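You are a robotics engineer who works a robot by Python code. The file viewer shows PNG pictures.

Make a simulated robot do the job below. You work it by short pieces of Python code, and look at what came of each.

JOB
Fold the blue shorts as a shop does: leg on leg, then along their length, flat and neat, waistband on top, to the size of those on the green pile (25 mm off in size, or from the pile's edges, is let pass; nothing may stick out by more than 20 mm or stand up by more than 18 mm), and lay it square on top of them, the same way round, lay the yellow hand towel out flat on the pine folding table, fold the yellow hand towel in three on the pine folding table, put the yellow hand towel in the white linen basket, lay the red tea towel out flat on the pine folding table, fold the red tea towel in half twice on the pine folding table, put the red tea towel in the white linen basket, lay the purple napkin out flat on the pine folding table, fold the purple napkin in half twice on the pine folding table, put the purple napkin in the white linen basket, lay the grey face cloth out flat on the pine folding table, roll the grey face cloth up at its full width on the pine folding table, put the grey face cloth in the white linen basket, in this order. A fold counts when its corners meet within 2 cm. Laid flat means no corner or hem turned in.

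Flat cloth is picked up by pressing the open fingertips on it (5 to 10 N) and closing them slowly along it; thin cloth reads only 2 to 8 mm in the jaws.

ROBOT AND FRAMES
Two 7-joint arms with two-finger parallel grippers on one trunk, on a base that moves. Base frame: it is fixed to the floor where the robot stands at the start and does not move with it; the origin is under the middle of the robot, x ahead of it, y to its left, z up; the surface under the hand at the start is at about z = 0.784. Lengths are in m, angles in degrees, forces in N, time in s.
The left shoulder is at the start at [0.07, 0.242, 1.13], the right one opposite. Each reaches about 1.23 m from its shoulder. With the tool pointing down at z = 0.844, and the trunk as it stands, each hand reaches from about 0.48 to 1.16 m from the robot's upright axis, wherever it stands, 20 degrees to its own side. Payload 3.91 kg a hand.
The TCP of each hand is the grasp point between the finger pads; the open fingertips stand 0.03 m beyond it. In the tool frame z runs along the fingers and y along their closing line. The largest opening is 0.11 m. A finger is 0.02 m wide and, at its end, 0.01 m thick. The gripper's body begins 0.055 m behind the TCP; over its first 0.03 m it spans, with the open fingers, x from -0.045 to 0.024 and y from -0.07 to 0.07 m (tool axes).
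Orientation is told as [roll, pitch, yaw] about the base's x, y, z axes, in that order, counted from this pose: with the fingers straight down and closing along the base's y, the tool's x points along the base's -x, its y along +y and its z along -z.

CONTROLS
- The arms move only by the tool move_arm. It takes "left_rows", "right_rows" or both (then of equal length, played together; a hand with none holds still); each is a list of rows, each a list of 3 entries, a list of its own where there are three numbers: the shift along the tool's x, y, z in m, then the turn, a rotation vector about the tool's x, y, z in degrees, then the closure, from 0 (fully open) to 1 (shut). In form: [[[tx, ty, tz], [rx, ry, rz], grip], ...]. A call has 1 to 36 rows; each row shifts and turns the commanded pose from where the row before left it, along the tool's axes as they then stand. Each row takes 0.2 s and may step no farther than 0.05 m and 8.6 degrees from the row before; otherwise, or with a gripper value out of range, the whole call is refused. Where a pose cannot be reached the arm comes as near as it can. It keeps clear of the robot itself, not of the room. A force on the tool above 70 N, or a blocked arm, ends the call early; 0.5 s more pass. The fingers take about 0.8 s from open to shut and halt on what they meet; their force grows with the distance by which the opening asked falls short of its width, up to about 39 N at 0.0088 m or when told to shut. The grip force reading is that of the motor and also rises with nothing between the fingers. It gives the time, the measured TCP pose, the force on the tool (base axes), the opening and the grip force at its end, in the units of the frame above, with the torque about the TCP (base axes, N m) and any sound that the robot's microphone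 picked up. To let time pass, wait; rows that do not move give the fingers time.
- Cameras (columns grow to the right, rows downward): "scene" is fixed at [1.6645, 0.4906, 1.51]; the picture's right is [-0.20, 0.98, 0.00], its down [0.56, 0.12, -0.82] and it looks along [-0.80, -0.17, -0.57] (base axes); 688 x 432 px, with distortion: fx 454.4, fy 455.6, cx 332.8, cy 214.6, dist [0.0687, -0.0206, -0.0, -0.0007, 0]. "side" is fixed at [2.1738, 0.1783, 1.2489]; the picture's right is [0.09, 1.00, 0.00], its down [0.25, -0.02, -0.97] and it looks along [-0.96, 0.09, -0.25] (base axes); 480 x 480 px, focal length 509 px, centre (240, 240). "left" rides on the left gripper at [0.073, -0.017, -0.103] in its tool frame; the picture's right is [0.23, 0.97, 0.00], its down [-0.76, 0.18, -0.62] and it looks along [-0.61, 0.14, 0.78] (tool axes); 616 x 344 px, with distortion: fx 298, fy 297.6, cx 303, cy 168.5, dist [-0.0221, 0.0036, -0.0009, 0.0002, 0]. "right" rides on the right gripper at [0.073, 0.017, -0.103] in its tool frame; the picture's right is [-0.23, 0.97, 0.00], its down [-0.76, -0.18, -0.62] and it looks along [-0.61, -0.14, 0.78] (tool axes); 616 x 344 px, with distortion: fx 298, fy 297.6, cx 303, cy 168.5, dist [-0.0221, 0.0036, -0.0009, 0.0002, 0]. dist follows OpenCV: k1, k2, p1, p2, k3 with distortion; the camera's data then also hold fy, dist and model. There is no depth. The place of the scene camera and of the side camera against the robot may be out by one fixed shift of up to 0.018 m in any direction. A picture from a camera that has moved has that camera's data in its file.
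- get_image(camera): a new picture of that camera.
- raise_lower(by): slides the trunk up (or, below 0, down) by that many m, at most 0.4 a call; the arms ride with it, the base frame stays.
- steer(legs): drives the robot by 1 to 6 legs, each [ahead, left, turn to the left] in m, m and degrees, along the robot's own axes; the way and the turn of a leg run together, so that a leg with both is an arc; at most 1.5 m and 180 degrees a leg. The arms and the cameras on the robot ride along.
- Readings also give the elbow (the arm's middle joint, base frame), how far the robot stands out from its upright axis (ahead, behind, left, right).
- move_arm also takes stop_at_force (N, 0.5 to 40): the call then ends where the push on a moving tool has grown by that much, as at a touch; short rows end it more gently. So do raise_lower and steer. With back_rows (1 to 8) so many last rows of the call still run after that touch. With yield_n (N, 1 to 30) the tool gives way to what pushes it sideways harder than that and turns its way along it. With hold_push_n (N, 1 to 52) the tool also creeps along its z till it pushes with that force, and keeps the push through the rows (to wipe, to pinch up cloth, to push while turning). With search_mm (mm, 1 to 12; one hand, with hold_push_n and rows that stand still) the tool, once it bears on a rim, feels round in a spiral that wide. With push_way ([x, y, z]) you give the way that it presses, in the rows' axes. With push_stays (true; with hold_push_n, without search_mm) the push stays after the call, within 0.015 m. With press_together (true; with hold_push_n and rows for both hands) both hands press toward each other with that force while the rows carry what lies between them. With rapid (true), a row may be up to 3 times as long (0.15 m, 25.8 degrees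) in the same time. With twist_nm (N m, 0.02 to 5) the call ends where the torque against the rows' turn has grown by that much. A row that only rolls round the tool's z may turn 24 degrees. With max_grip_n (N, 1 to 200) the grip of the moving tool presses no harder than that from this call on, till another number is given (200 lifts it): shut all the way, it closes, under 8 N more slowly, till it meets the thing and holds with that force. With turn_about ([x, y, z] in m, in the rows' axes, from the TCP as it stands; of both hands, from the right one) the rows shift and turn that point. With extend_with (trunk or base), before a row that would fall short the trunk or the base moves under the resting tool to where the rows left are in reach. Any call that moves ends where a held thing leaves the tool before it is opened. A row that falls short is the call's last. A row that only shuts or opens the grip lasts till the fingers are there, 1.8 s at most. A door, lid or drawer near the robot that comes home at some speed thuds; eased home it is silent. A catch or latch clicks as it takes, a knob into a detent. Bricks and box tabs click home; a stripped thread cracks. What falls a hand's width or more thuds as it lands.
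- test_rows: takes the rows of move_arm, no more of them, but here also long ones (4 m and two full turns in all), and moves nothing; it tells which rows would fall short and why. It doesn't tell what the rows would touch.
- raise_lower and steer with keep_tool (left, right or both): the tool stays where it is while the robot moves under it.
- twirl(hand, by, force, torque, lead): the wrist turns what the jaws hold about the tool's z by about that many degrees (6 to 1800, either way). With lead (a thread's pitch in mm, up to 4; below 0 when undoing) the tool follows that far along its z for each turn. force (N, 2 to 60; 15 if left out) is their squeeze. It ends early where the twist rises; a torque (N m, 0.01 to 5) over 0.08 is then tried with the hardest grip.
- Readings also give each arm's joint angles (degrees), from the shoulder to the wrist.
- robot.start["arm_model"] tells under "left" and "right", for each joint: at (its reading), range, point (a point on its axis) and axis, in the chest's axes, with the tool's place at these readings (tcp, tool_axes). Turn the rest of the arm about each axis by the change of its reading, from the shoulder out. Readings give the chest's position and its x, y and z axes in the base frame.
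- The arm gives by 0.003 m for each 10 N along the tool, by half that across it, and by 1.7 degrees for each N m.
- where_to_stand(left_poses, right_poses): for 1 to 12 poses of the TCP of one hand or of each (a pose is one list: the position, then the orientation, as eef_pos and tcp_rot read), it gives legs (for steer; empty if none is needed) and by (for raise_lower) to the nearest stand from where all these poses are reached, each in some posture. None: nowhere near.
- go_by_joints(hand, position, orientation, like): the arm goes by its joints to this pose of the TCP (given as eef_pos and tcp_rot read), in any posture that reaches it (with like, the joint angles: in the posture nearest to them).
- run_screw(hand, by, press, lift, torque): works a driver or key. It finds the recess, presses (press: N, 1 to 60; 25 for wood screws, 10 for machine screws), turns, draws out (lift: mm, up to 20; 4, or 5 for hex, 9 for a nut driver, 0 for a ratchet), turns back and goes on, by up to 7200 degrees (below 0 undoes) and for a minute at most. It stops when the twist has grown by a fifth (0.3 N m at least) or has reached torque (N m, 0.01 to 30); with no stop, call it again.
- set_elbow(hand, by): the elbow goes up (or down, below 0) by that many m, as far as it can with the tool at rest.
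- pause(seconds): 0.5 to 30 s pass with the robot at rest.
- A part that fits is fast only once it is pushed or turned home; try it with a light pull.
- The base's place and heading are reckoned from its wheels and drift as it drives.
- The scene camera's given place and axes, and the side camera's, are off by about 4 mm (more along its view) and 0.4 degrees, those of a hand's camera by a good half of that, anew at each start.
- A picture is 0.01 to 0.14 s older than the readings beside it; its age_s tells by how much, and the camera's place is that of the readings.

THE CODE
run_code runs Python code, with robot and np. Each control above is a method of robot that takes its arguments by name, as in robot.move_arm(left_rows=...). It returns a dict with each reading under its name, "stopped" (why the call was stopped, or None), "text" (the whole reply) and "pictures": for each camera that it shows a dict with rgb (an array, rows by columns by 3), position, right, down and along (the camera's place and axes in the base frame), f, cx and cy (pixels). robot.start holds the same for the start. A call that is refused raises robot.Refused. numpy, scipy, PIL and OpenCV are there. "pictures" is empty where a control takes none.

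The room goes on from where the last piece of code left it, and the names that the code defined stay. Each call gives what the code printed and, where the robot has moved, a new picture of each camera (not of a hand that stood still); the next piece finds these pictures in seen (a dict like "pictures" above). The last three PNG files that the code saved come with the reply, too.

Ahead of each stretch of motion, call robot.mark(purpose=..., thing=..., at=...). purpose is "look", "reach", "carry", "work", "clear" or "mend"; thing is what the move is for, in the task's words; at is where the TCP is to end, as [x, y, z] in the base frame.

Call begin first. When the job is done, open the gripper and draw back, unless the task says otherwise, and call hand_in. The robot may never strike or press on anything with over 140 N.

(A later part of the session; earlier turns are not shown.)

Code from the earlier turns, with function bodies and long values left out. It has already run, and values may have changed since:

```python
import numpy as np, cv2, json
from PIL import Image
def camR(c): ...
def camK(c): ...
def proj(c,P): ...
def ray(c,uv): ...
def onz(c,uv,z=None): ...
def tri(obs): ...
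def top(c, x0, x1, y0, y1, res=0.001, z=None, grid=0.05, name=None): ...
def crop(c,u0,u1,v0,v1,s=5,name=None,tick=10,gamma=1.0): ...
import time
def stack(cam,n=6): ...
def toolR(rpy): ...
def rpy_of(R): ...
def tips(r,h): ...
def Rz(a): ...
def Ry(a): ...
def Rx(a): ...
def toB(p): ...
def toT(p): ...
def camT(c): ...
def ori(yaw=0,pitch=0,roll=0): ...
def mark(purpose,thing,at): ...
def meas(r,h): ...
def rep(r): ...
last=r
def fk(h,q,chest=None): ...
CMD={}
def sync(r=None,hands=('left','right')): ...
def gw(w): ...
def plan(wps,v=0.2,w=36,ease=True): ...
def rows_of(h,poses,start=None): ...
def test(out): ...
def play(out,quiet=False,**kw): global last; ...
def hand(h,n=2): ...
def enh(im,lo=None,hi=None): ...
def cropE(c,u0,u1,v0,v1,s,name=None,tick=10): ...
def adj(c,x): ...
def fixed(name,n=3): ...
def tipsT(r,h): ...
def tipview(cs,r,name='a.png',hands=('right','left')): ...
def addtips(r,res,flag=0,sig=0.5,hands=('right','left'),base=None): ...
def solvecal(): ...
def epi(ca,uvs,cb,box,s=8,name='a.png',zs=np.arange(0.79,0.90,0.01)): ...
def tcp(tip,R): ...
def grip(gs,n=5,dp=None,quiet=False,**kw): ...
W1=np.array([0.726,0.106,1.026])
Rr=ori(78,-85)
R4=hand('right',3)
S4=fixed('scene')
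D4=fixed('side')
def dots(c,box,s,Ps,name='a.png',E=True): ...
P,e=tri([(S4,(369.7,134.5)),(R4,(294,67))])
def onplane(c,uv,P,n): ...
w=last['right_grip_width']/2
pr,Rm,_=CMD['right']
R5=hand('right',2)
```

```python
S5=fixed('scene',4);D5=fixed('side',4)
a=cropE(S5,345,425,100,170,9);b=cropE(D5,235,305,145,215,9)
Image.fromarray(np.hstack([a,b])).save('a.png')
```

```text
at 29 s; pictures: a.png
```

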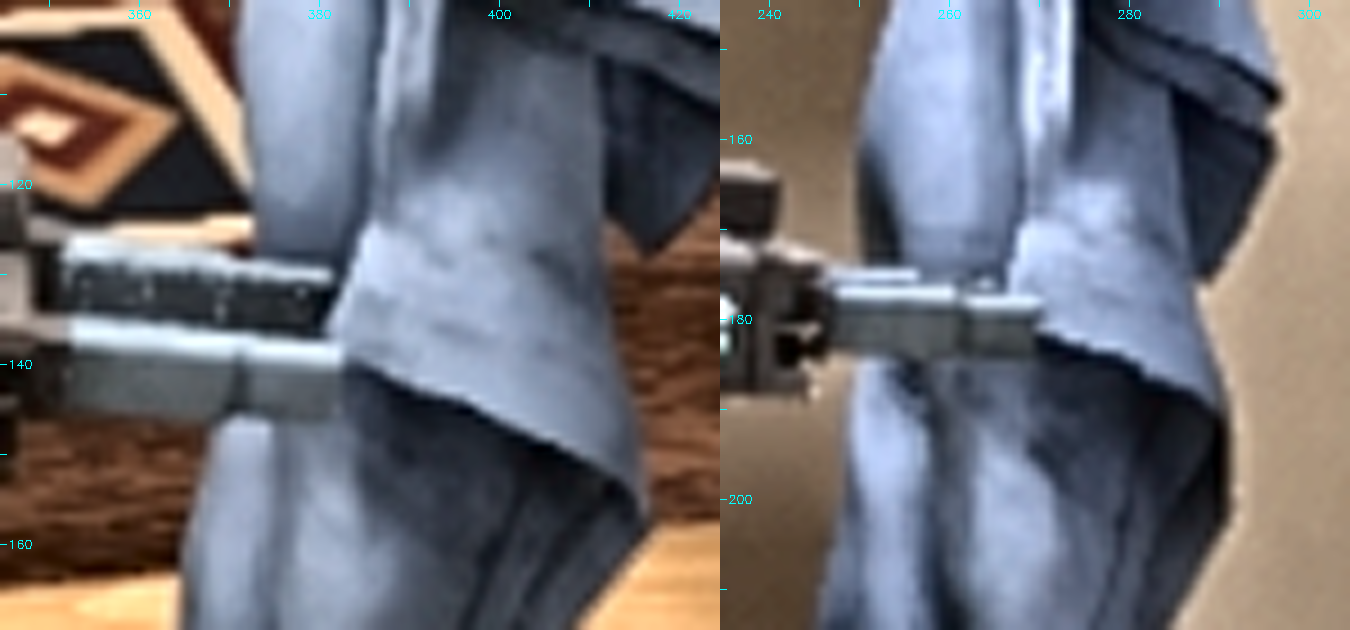

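```python
mark('mend','blue shorts',CMD['right'][0])
pr,Rm,_=CMD['right']
r=play(plan([{'right':(pr+Rm@[0.0,0.008,-0.003],None,gw(0.042)),'n':3}]))
R5=hand('right',2); cropE(R5,150,470,0,220,4,'a.png')
```

```text
t 30.9 stopped: None
L [0.6863 0.1685 1.3176] ypr [  0.2 -45.    0.3] F [-0.4  0.7 -2.3] w 0.004 g 39.2 q [100, 53, -63, 118, 72, -98, 59] elb [0.4  0.58 1.21]
R [0.7323 0.1051 1.0253] ypr [ 81.4 -85.2  -3.4] F [ 0.7 -0.4  0.6] w 0.0417 g 0.0 q [89, 29, -99, 105, -120, -4, -153] elb [ 0.54 -0.55  1.11]
chest [-0.023 -0.076  1.128]
  > right joints allow a turn about the tool's z of: [340.0, -60.0]
at 32 s; pictures: scene, right, side, a.png
```

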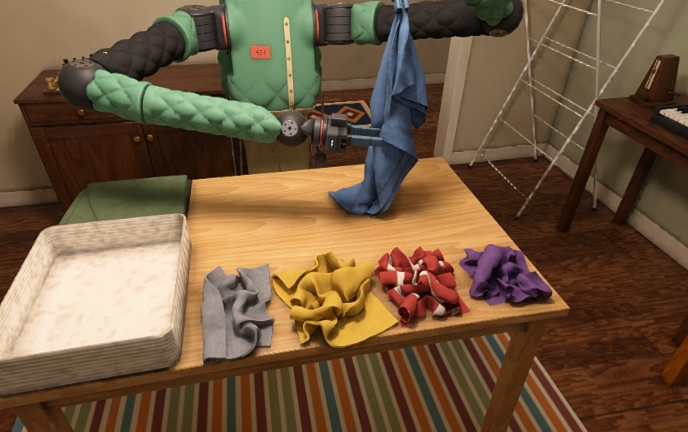

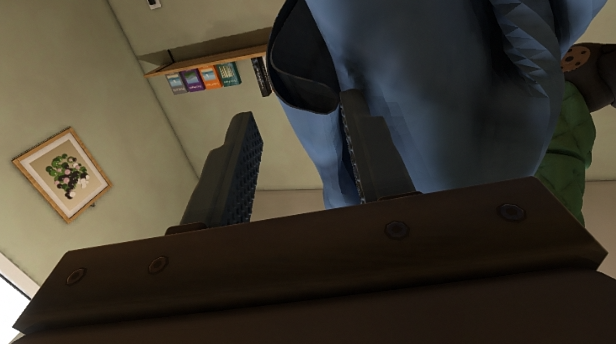

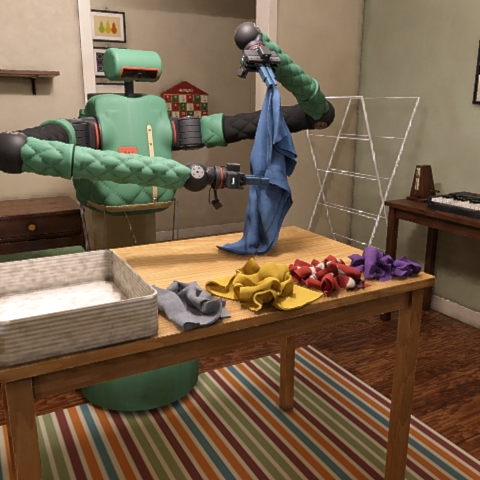

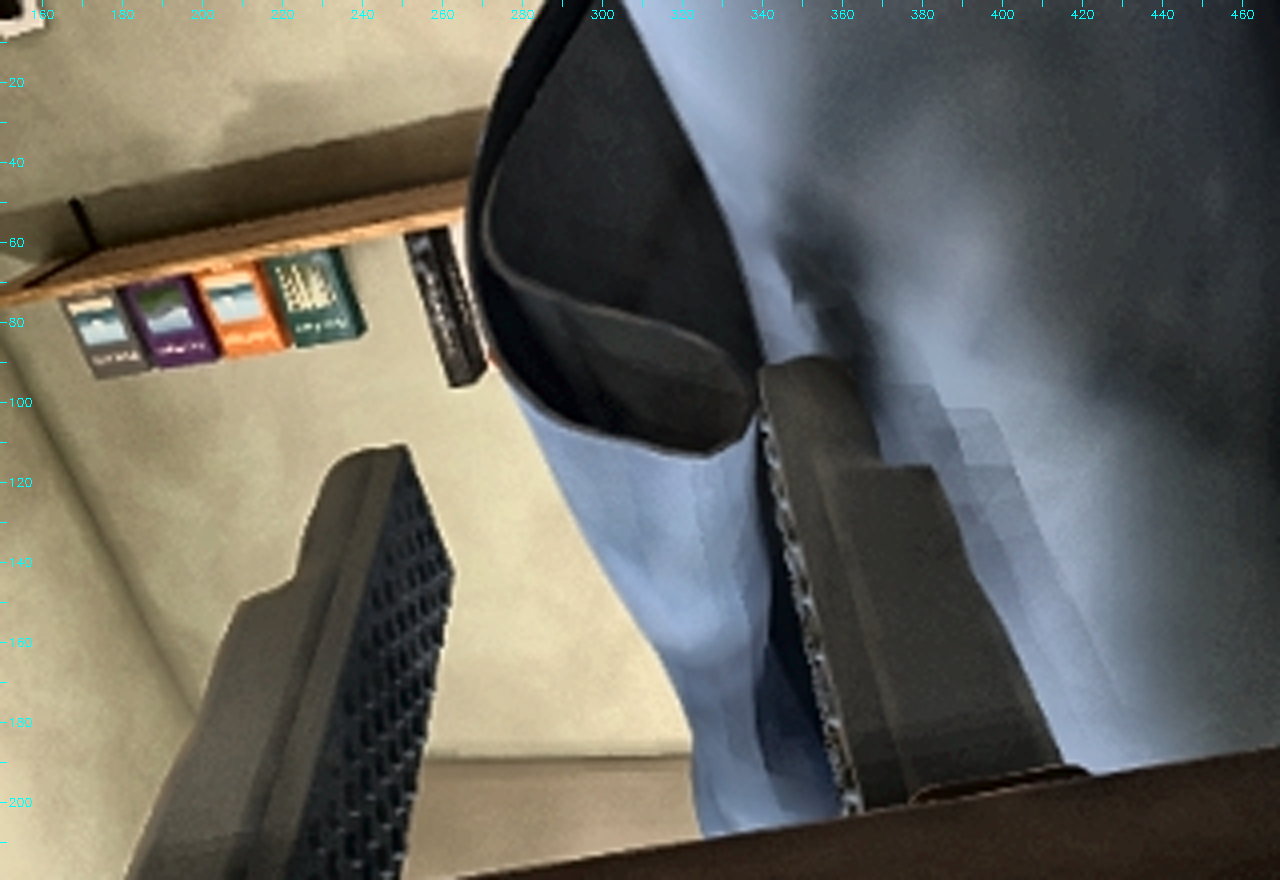

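```python
pr,Rm,_=CMD['right']
r=play(plan([{'right':(pr+Rm@[0.0,-0.002,-0.028],None,None),'n':3}]))
R5=hand('right',2); cropE(R5,150,470,0,220,4,'a.png')
```

```text
t 32.8 stopped: None
L [0.6863 0.1685 1.3176] ypr [  0.2 -45.    0.3] F [-0.2  0.2 -1.8] w 0.004 g 38.8 q [100, 53, -63, 118, 72, -98, 59] elb [0.4  0.58 1.21]
R [0.7284 0.0753 1.028 ] ypr [ 81.2 -85.2  -3.1] F [-0.1 -0.3  0.5] w 0.0417 g 0.0 q [91, 32, -101, 107, -120, -6, -152] elb [ 0.53 -0.58  1.13]
chest [-0.023 -0.076  1.128]
  > right joints allow a turn about the tool's z of: [340.0, -60.0]
at 34 s; pictures: scene, right, side, a.png
```

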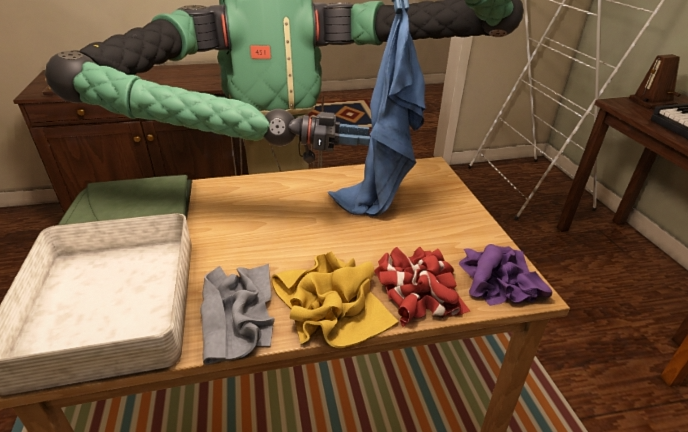

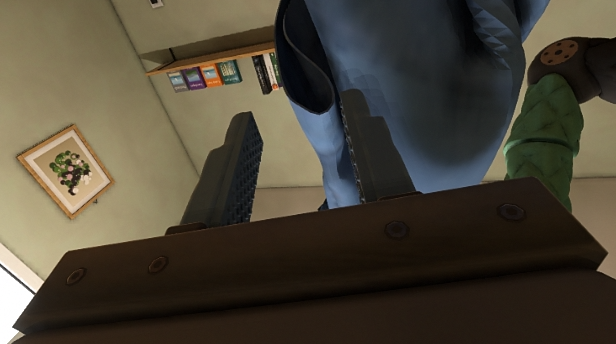

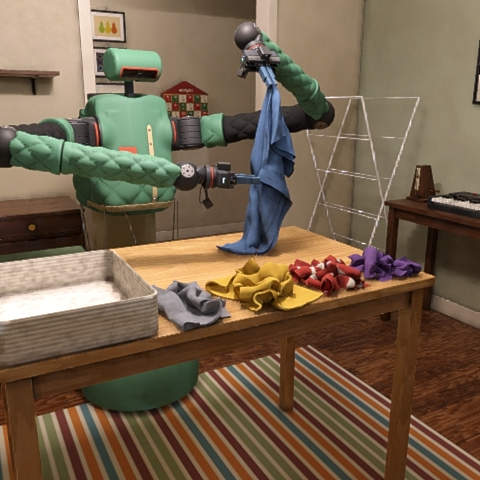

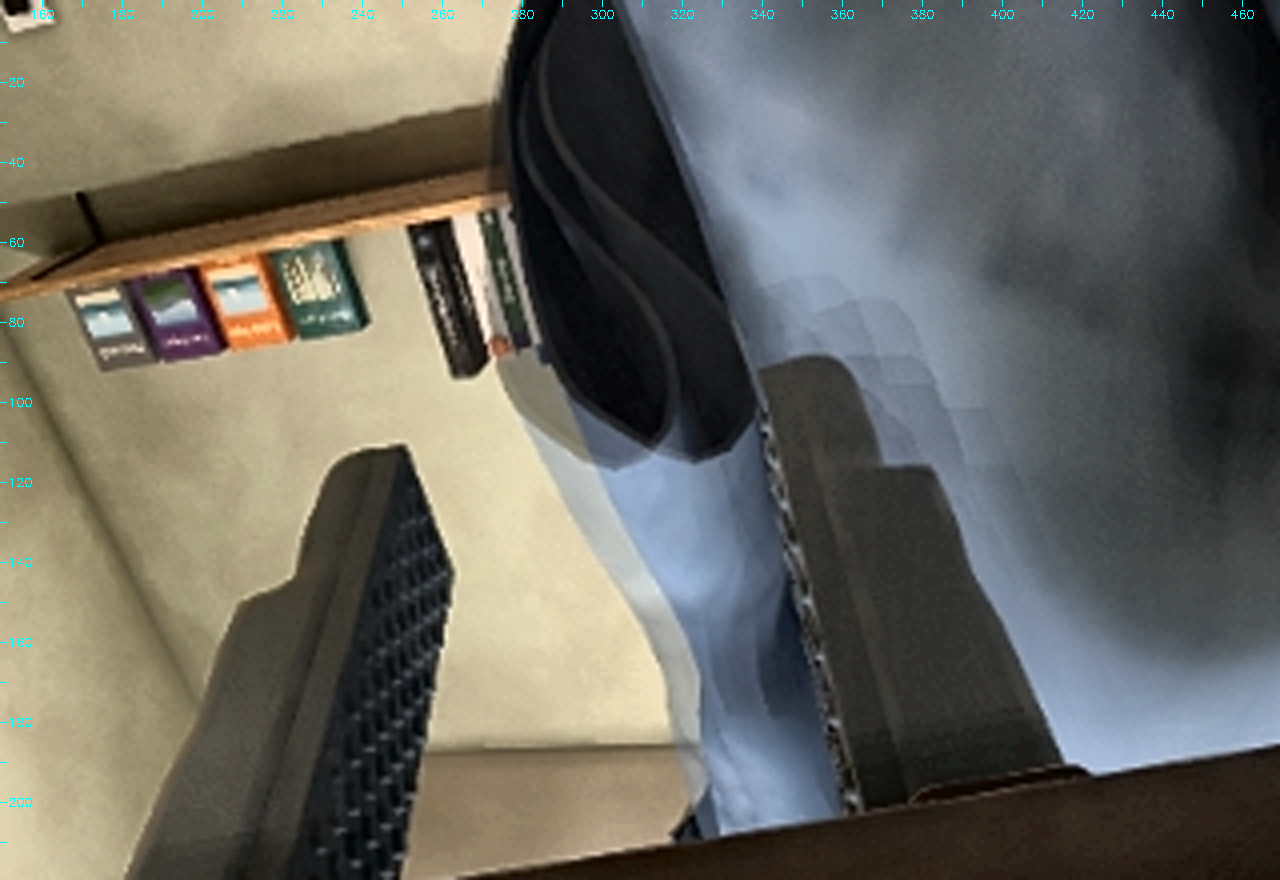

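```python
pr,Rm,_=CMD['right']
mark('reach','blue shorts',pr+Rm@[0,0.003,0.026])
r=play(plan([{'right':(pr+Rm@[0.0,0.004,0.006],None,None),'n':2},{'right':(pr+Rm@[0.0,0.004,0.026],None,None),'n':3}]))
R5=hand('right',1); cropE(R5,150,470,0,220,4,'a.png')
```

```text
t 36.1 stopped: None
L [0.6863 0.1686 1.3176] ypr [  0.2 -45.    0.3] F [ 0.8 -0.3 -1.4] w 0.004 g 38.8 q [100, 53, -63, 118, 72, -98, 59] elb [0.4  0.57 1.21]
R [0.7295 0.1024 1.0255] ypr [ 81.3 -85.1  -3.3] F [-1.  -0.   0.2] w 0.0417 g 0.1 q [89, 30, -98, 106, -121, -4, -153] elb [ 0.54 -0.56  1.11]
chest [-0.023 -0.076  1.128]
  > right joints allow a turn about the tool's z of: [340.0, -60.0]
at 37 s; pictures: scene, right, side, a.png
```

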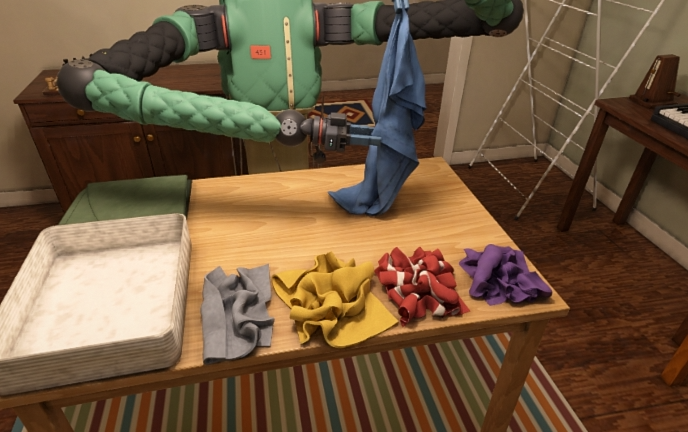

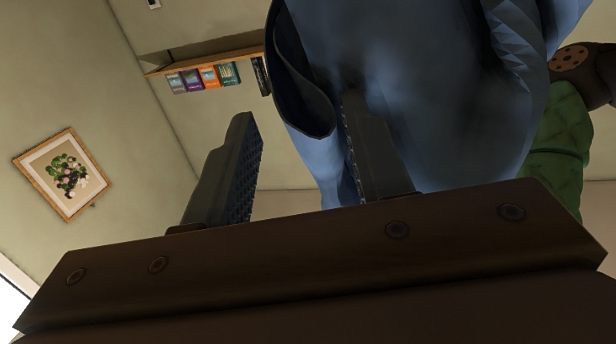

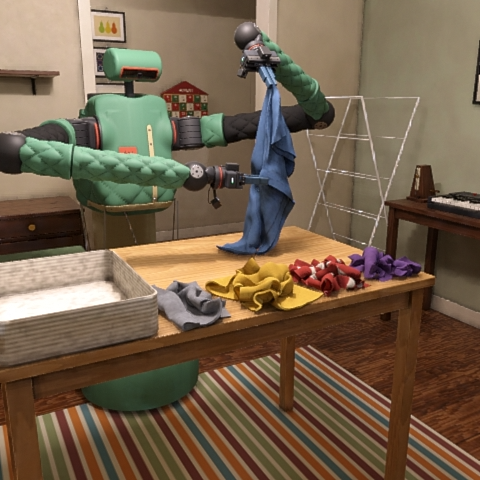

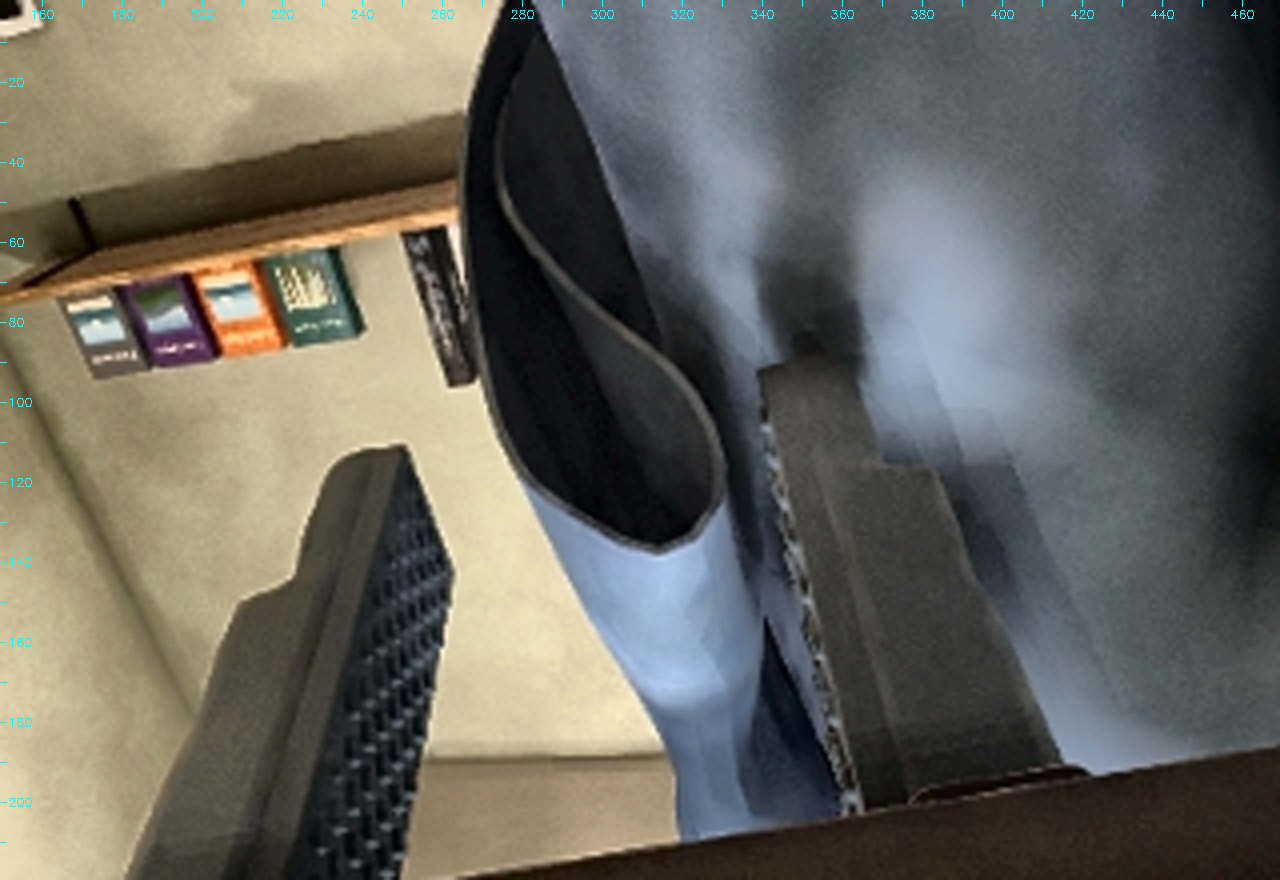

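```python
pr,Rm,_=CMD['right']
r=grip({'right':1.0},n=4,dp=Rm@[0,-0.002,0.004])
R5=hand('right',1); cropE(R5,150,470,0,220,3,'a.png')
```

```text
t 38.6 stopped: None
L [0.6863 0.1685 1.3176] ypr [  0.2 -45.    0.3] F [-0.3  0.3 -2.7] w 0.004 g 39.2 q [100, 53, -63, 118, 72, -98, 59] elb [0.4  0.57 1.21]
R [0.7353 0.1051 1.0258] ypr [ 77.5 -84.9   0.5] F [0.2 0.5 0.1] w 0.0035 g 7.8 q [89, 29, -99, 105, -120, -4, -152] elb [ 0.54 -0.55  1.11]
chest [-0.023 -0.076  1.128]
  > right joints allow a turn about the tool's z of: [340.0, -60.0]
at 39 s; pictures: scene, right, side, a.png
```

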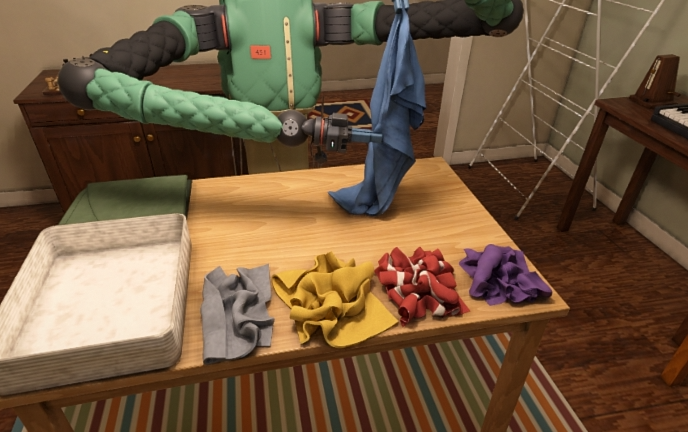

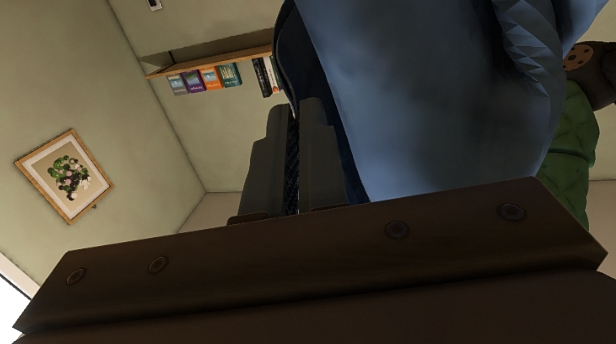

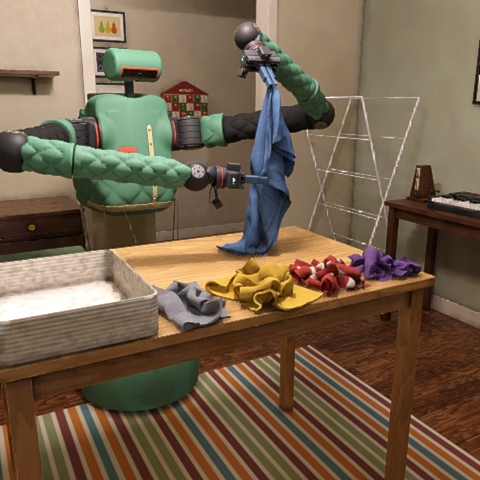

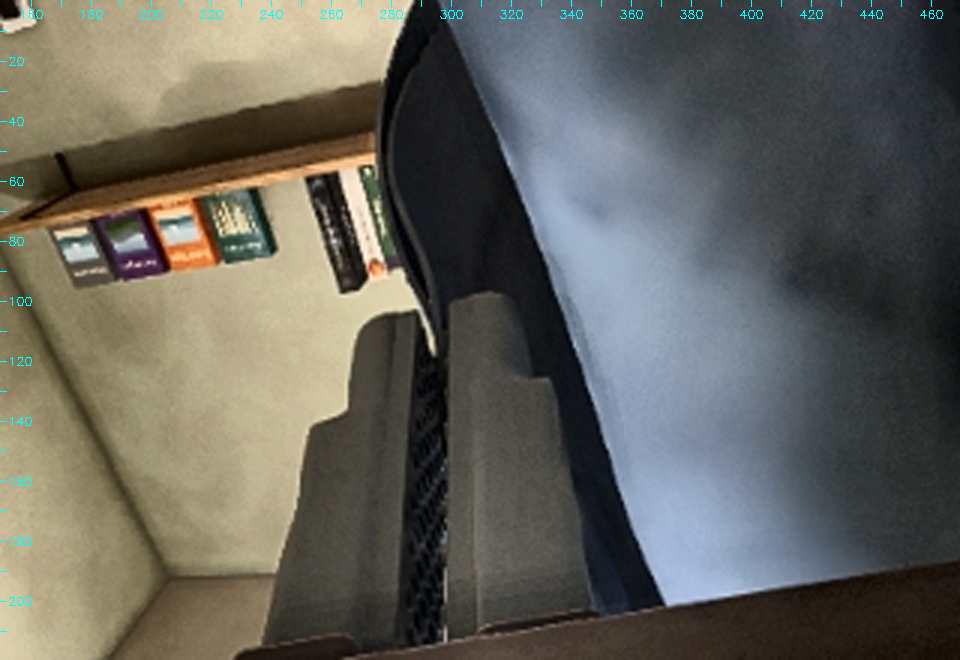

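```python
sync()
mark('work','blue shorts',[0.68,0.02,1.40])
Ra=ori(88,-42)
def rollz(R,a): return R@Rz(a)
o=plan([{'left':([0.68,0.27,1.22],ori(-15,-40),None),'right':([0.72,0.06,1.10],ori(82,-65),None)},
        {'left':([0.68,0.31,1.10],ori(-30,-35),None),'right':([0.70,0.06,1.20],Ra,None)},
        {'left':([0.68,0.32,1.09],ori(-33,-35),0.5),'right':([0.695,0.055,1.22],rollz(Ra,10),None),'n':2},
        {'left':([0.66,0.38,1.08],ori(-50,-40),0.5),'right':([0.685,0.03,1.36],rollz(Ra,80),None)},
        {'left':([0.65,0.38,1.06],ori(-70,-55),0.5),'right':([0.68,0.02,1.40],rollz(Ra,180),None)}])
print(len(o['left']),test(o))
```

```text
34 every row is in reach
at 40 s; pictures: scene, side
```

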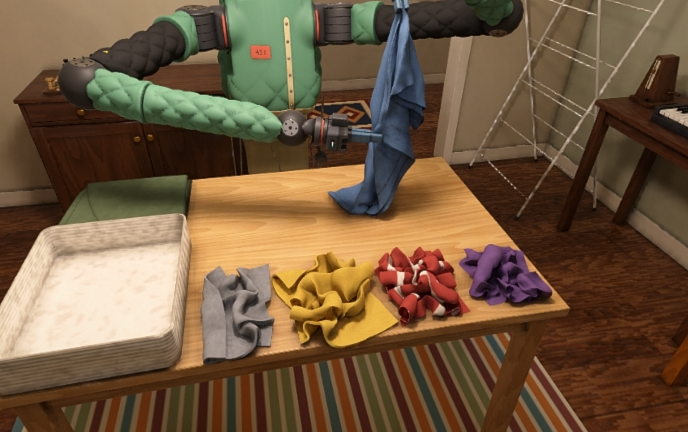

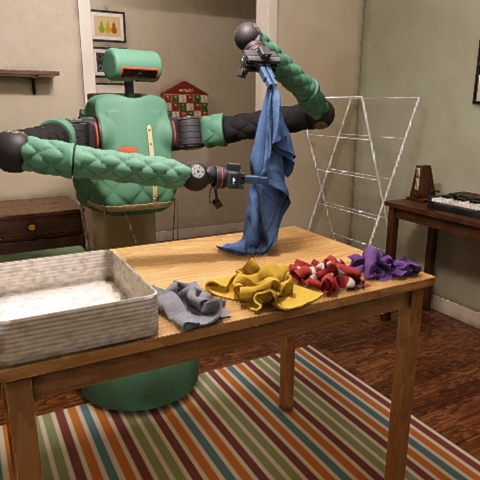

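```python
r=play(o)
S6=fixed('scene',3);D6=fixed('side',3)
a=cropE(S6,280,440,0,240,4);b=cropE(D6,170,330,30,270,4)
Image.fromarray(np.hstack([a,b])).save('a.png')
```

```text
t 47.3 stopped: None
L [0.653  0.3786 1.0619] ypr [-70.3 -55.    0.2] F [ 1.1 -0.2  0.5] w 0.0553 g 0.1 q [70, 84, -64, 110, 132, -59, -54] elb [0.14 0.7  1.11]
R [0.6781 0.0195 1.3993] ypr [-92.1  41.9   0. ] F [-0.1  0.4 -2.3] w 0.0035 g 7.4 q [160, 8, -147, 92, -157, -56, 108] elb [ 0.27 -0.38  1.62]
chest [-0.024 -0.075  1.127]
  > left joints allow a turn about the tool's z of: [120.0, -220.0]
  > right joints allow a turn about the tool's z of: [60.0, -280.0]
  ! off left [ 0.003  -0.0014  0.0019] 0.2
at 50 s; pictures: scene, right, left, side, a.png
```

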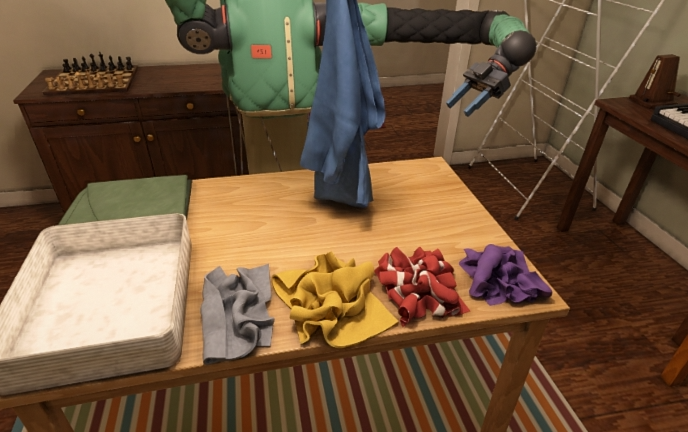

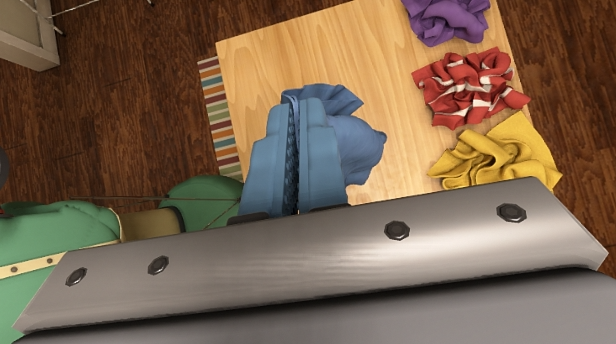

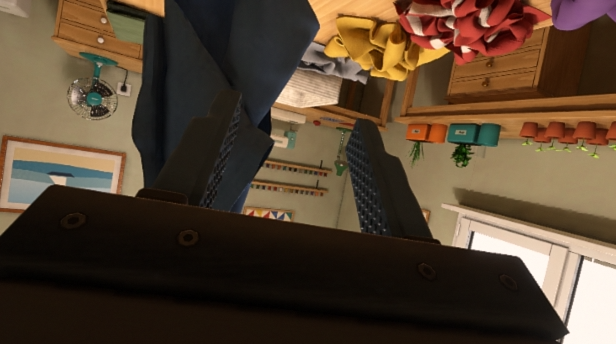

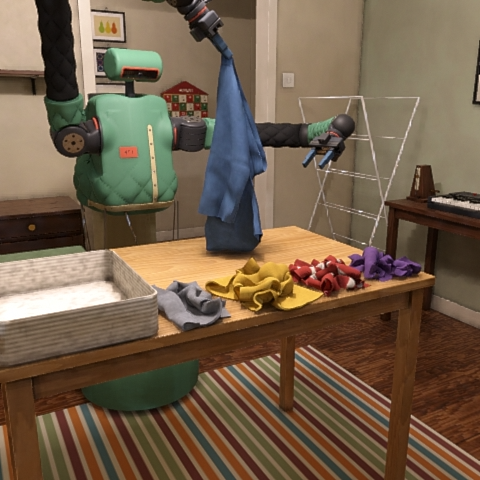

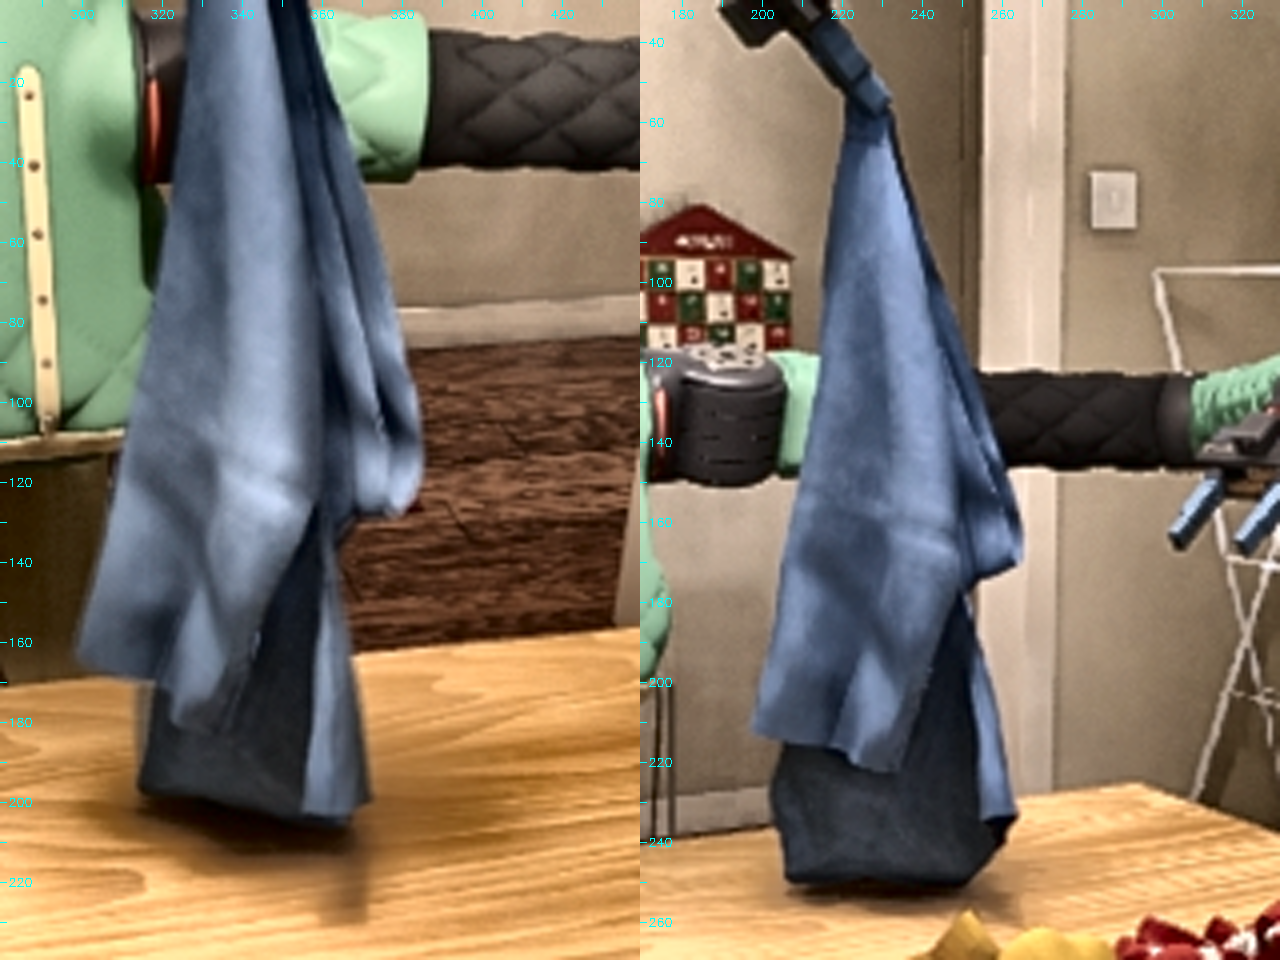

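```python
print(CMD['right'][2])
time.sleep(2)
S6=fixed('scene',4);D6=fixed('side',4);L6=hand('left',3);R6=hand('right',2)
a=cropE(S6,335,400,60,150,10);b=cropE(D6,225,290,105,195,10)
Image.fromarray(np.hstack([a,b])).save('a.png')
P,e=tri([(S6,(380,128)),(D6,(264,171))]);print(P,e)
def gam(c,g):
    d=dict(c); d['rgb']=(255*(c['rgb']/255.)**g).astype(np.uint8); return d
dots(gam(L6,0.5),(110,350,0,230),4,[P],'b.png')
dots(R6,(250,400,70,200),7,[P],'c.png')
```

```text
1.0
[0.73840558 0.12980723 1.04728194] [[-0.8, -0.7], [0.7, 0.5]]
at 55 s; pictures: a.png, b.png, c.png
```

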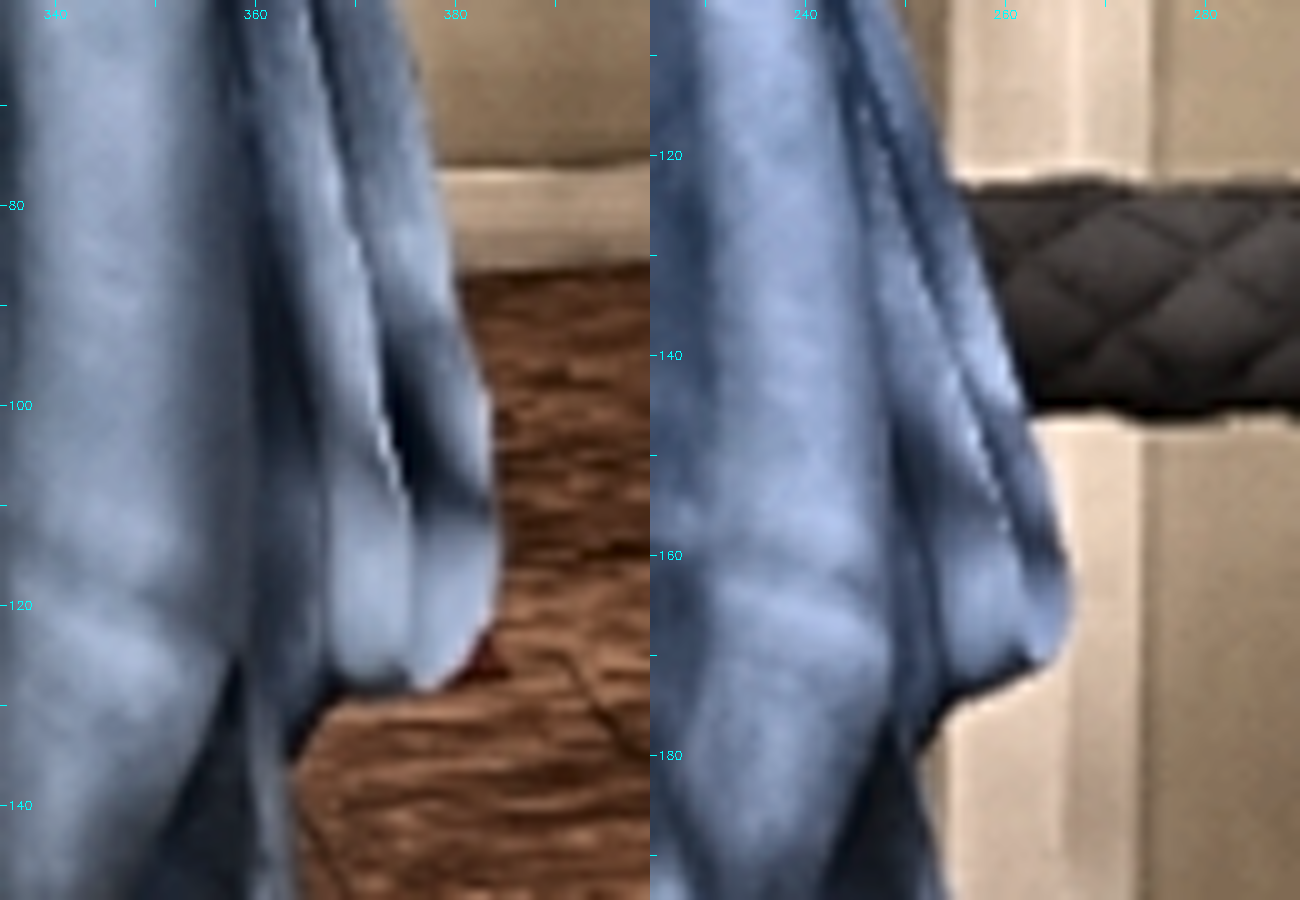

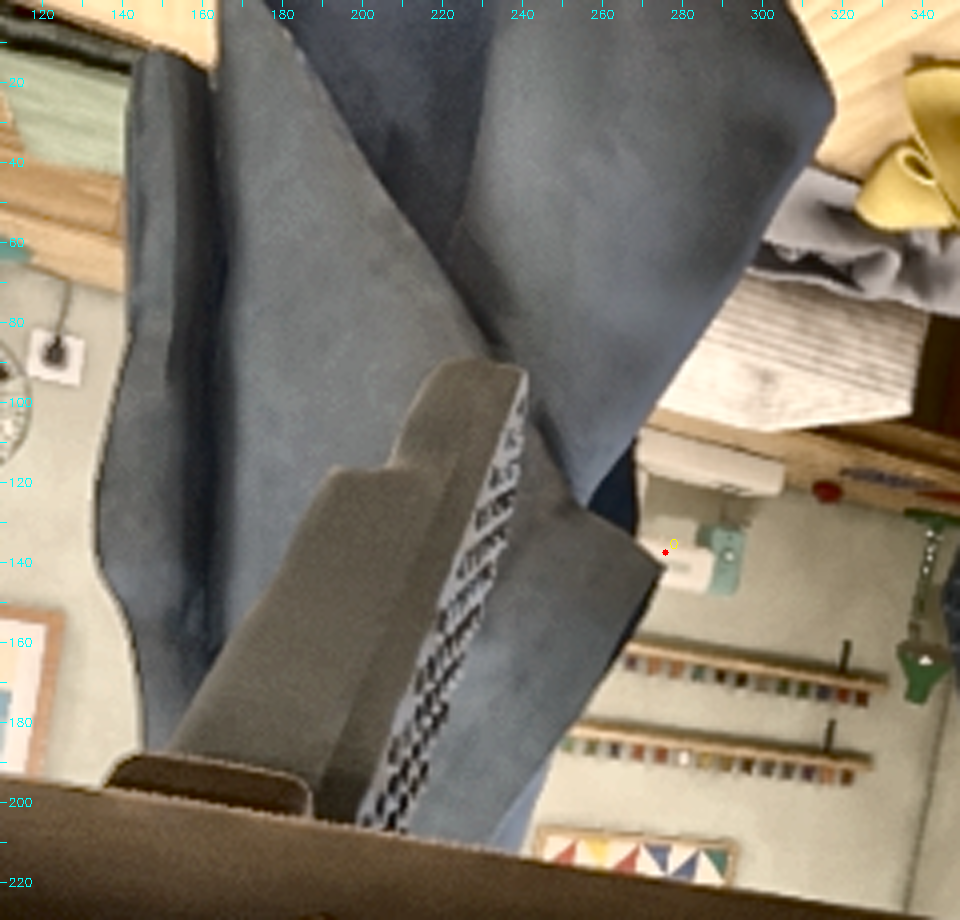

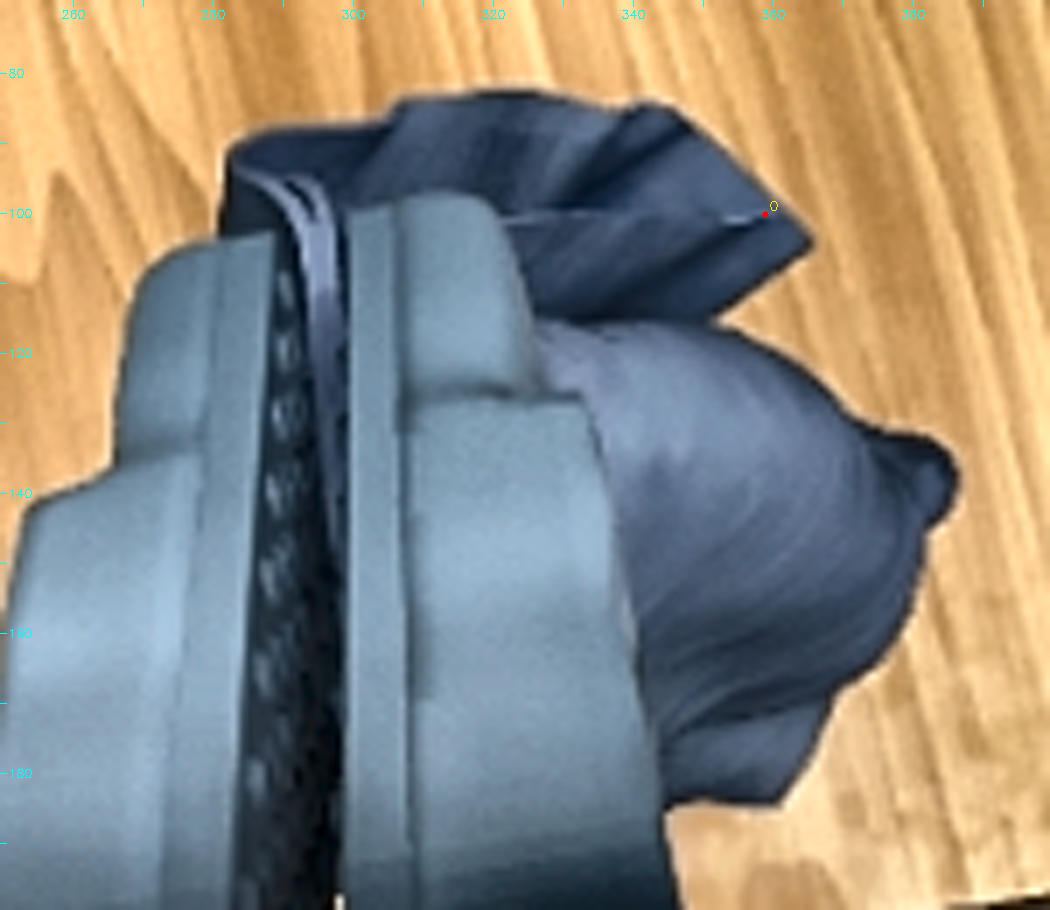

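```python
sync()
mark('reach','blue shorts',[0.66,0.27,1.05])
Rr0=CMD['right'][1]
o=plan([{'left':([0.67,0.27,1.055],ori(-102,-85),0.5),'right':(None,rollz(Rr0,-70),None)}],w=28)
r=play(o)
time.sleep(3)
S7=fixed('scene',3);D7=fixed('side',3);L7=hand('left',2);R7=hand('right',1)
a=cropE(S7,330,420,60,160,7);b=cropE(D7,220,310,105,205,7)
Image.fromarray(np.hstack([a,b])).save('a.png')
dots(gam(L7,0.6),(130,450,0,220),4,[],'b.png')
```

```text
t 58.5 stopped: None
L [0.6695 0.27   1.0551] ypr [-103.   -85.1    1.5] F [-0.1 -0.4 -0.5] w 0.0553 g 0.1 q [60, 69, -58, 100, 163, -74, -83] elb [0.26 0.66 1.03]
R [0.677  0.02   1.3985] ypr [-17.5  13.3  40. ] F [ 0.5  0.  -2.2] w 0.0034 g 8.3 q [157, 12, -142, 92, -164, -54, 44] elb [ 0.29 -0.41  1.61]
chest [-0.023 -0.074  1.126]
  > left joints allow a turn about the tool's z of: [130.0, -250.0]
  > right joints allow a turn about the tool's z of: [130.0, -210.0]
at 64 s; pictures: scene, right, left, side, a.png, b.png
```

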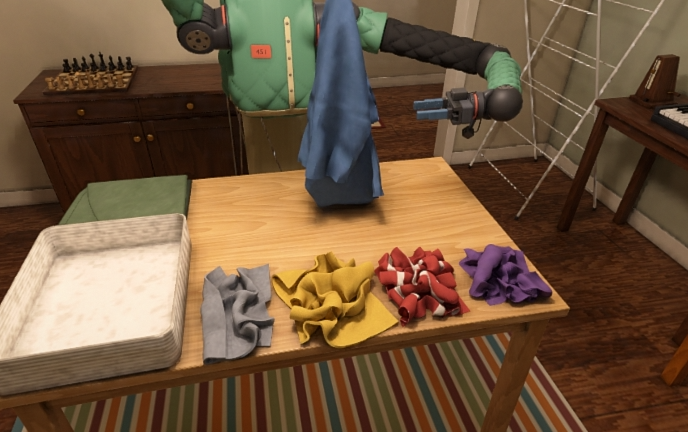

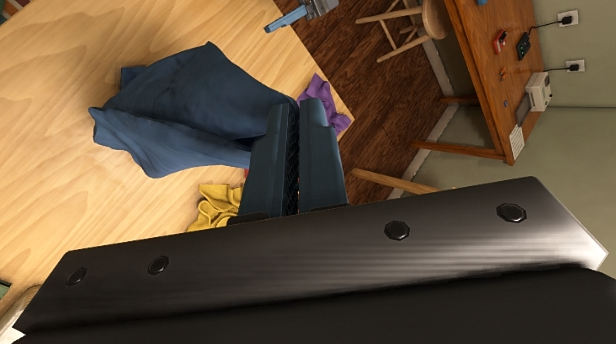

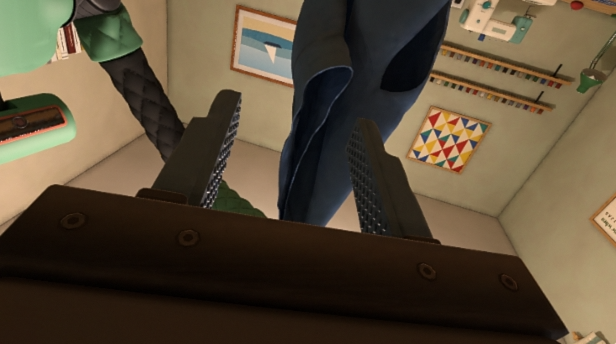

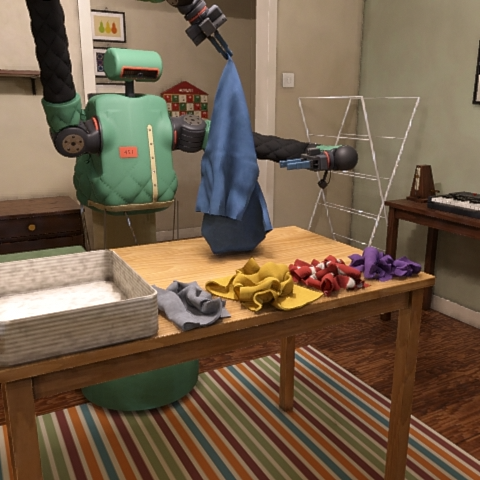

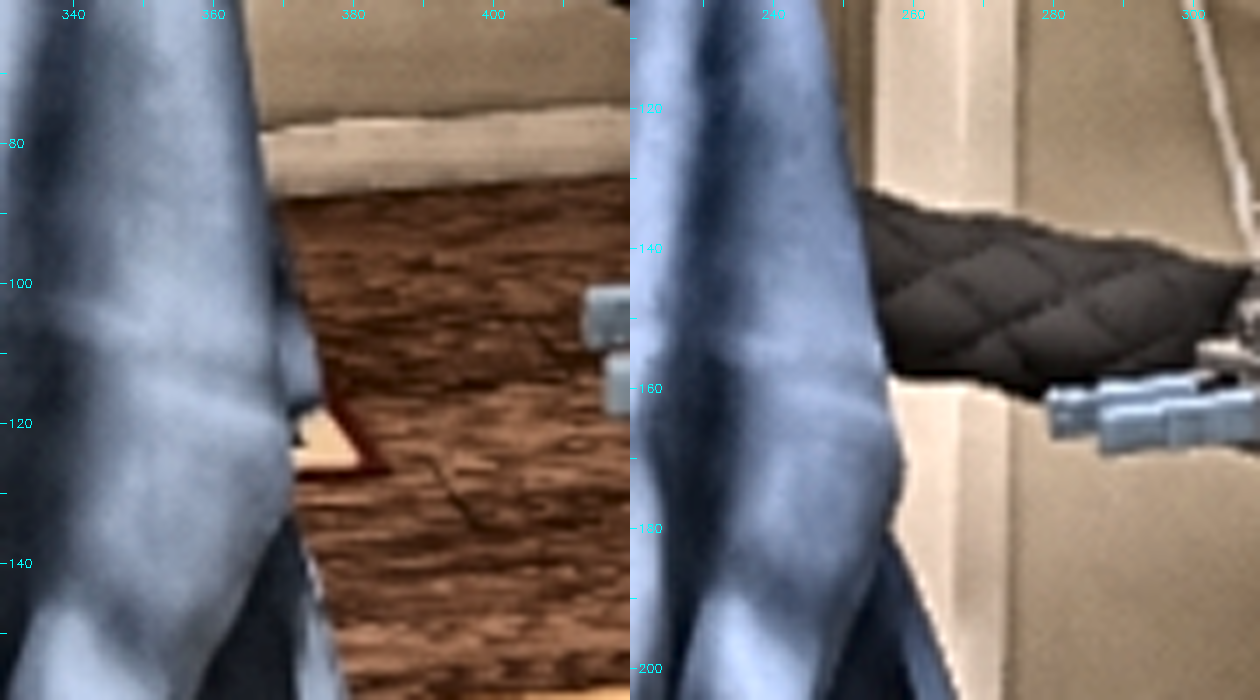

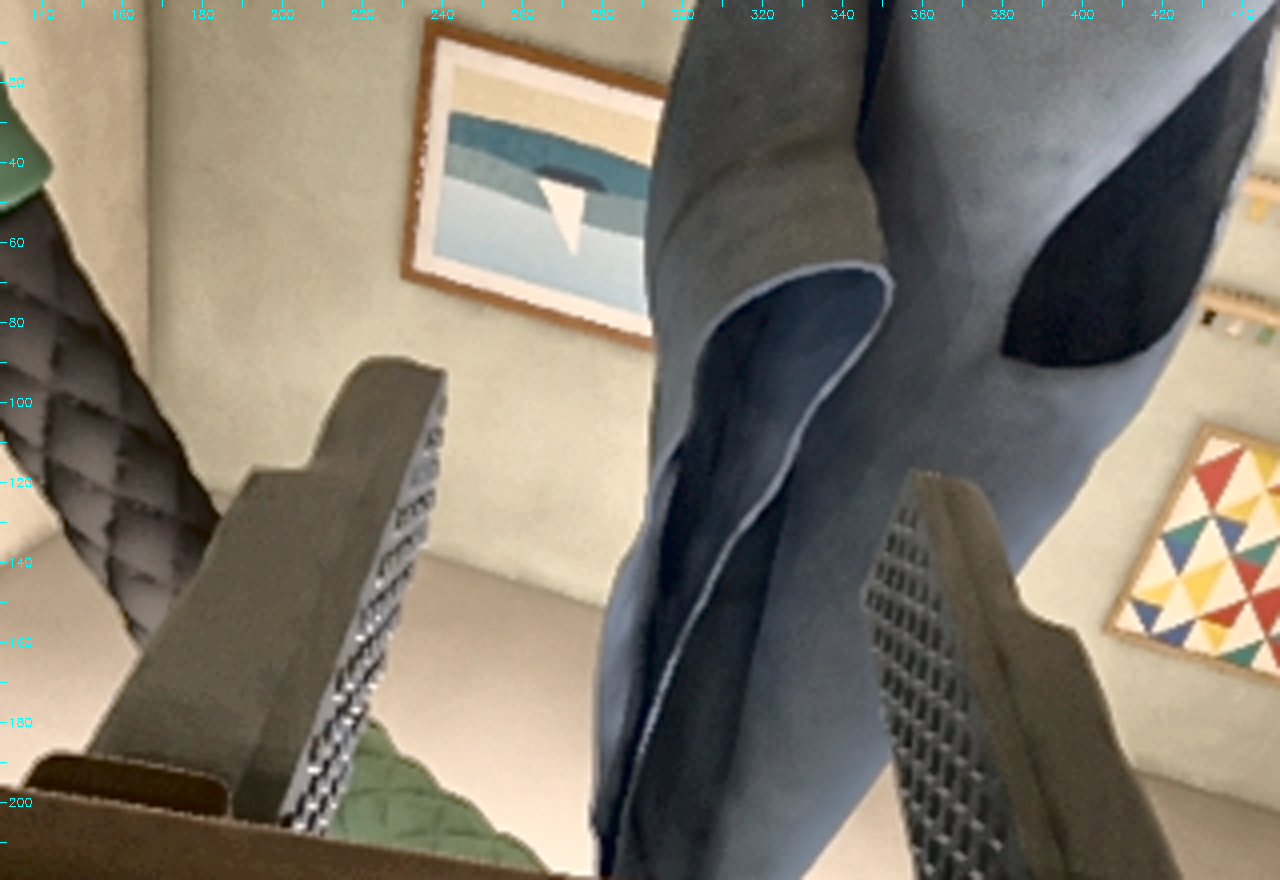

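```python
L7=hand('left',1);S7=fixed('scene',2)
for uv in[(350,68),(335,66),(307,85)]:
    print(uv,tri([(S7,(375.5,116.5)),(L7,uv)]))
sync();pl,Rl,_=CMD['left']
P,e=tri([(S7,(375.5,116.5)),(L7,(345,66))])
for uv in((350,68),(335,66),(307,85),(291,70),(333,100),(343,38),(295,45)):
    Q=onplane(L7,uv,P,Rl[:,2]); print(uv,Q.round(4),(Rl.T@(Q-pl)).round(4))
w=last['left_grip_width']/2
dots(gam(L7,.6),(200,420,20,200),5,[pl+Rl@np.array([a*0.01,b*w,0.03]) for a in(-1,1) for b in(-1,1)])
dots(gam(R7,.7),(70,300,20,200),5,[P],'b.png')
```

```text
(350, 68) (array([0.68048619, 0.1353419 , 1.04750745]), [[-0.2, 1.0], [-1.9, 2.6]])
(335, 66) (array([0.66965266, 0.13870152, 1.0457587 ]), [[0.0, -0.1], [0.3, -0.4]])
(307, 85) (array([0.65638544, 0.14519039, 1.05240847]), [[1.3, -4.8], [8.8, -13.8]])
(350, 68) [0.6813 0.1357 1.0451] [-0.001   0.0383  0.1296]
(335, 66) [0.6695 0.138  1.0463] [-0.0022  0.0263  0.1296]
(307, 85) [0.6517 0.1398 1.0664] [-0.0225  0.0085  0.1296]
(291, 70) [0.6369 0.1436 1.0572] [-0.0132 -0.0068  0.1296]
(333, 100) [0.6756 0.1342 1.0744] [-0.0304  0.0331  0.1296]
(343, 38) [0.6696 0.1398 1.0248] [0.0193 0.026  0.1296]
(295, 45) [0.6363 0.1454 1.0378] [ 0.0062 -0.0077  0.1296]
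at 64 s; pictures: a.png, b.png
```

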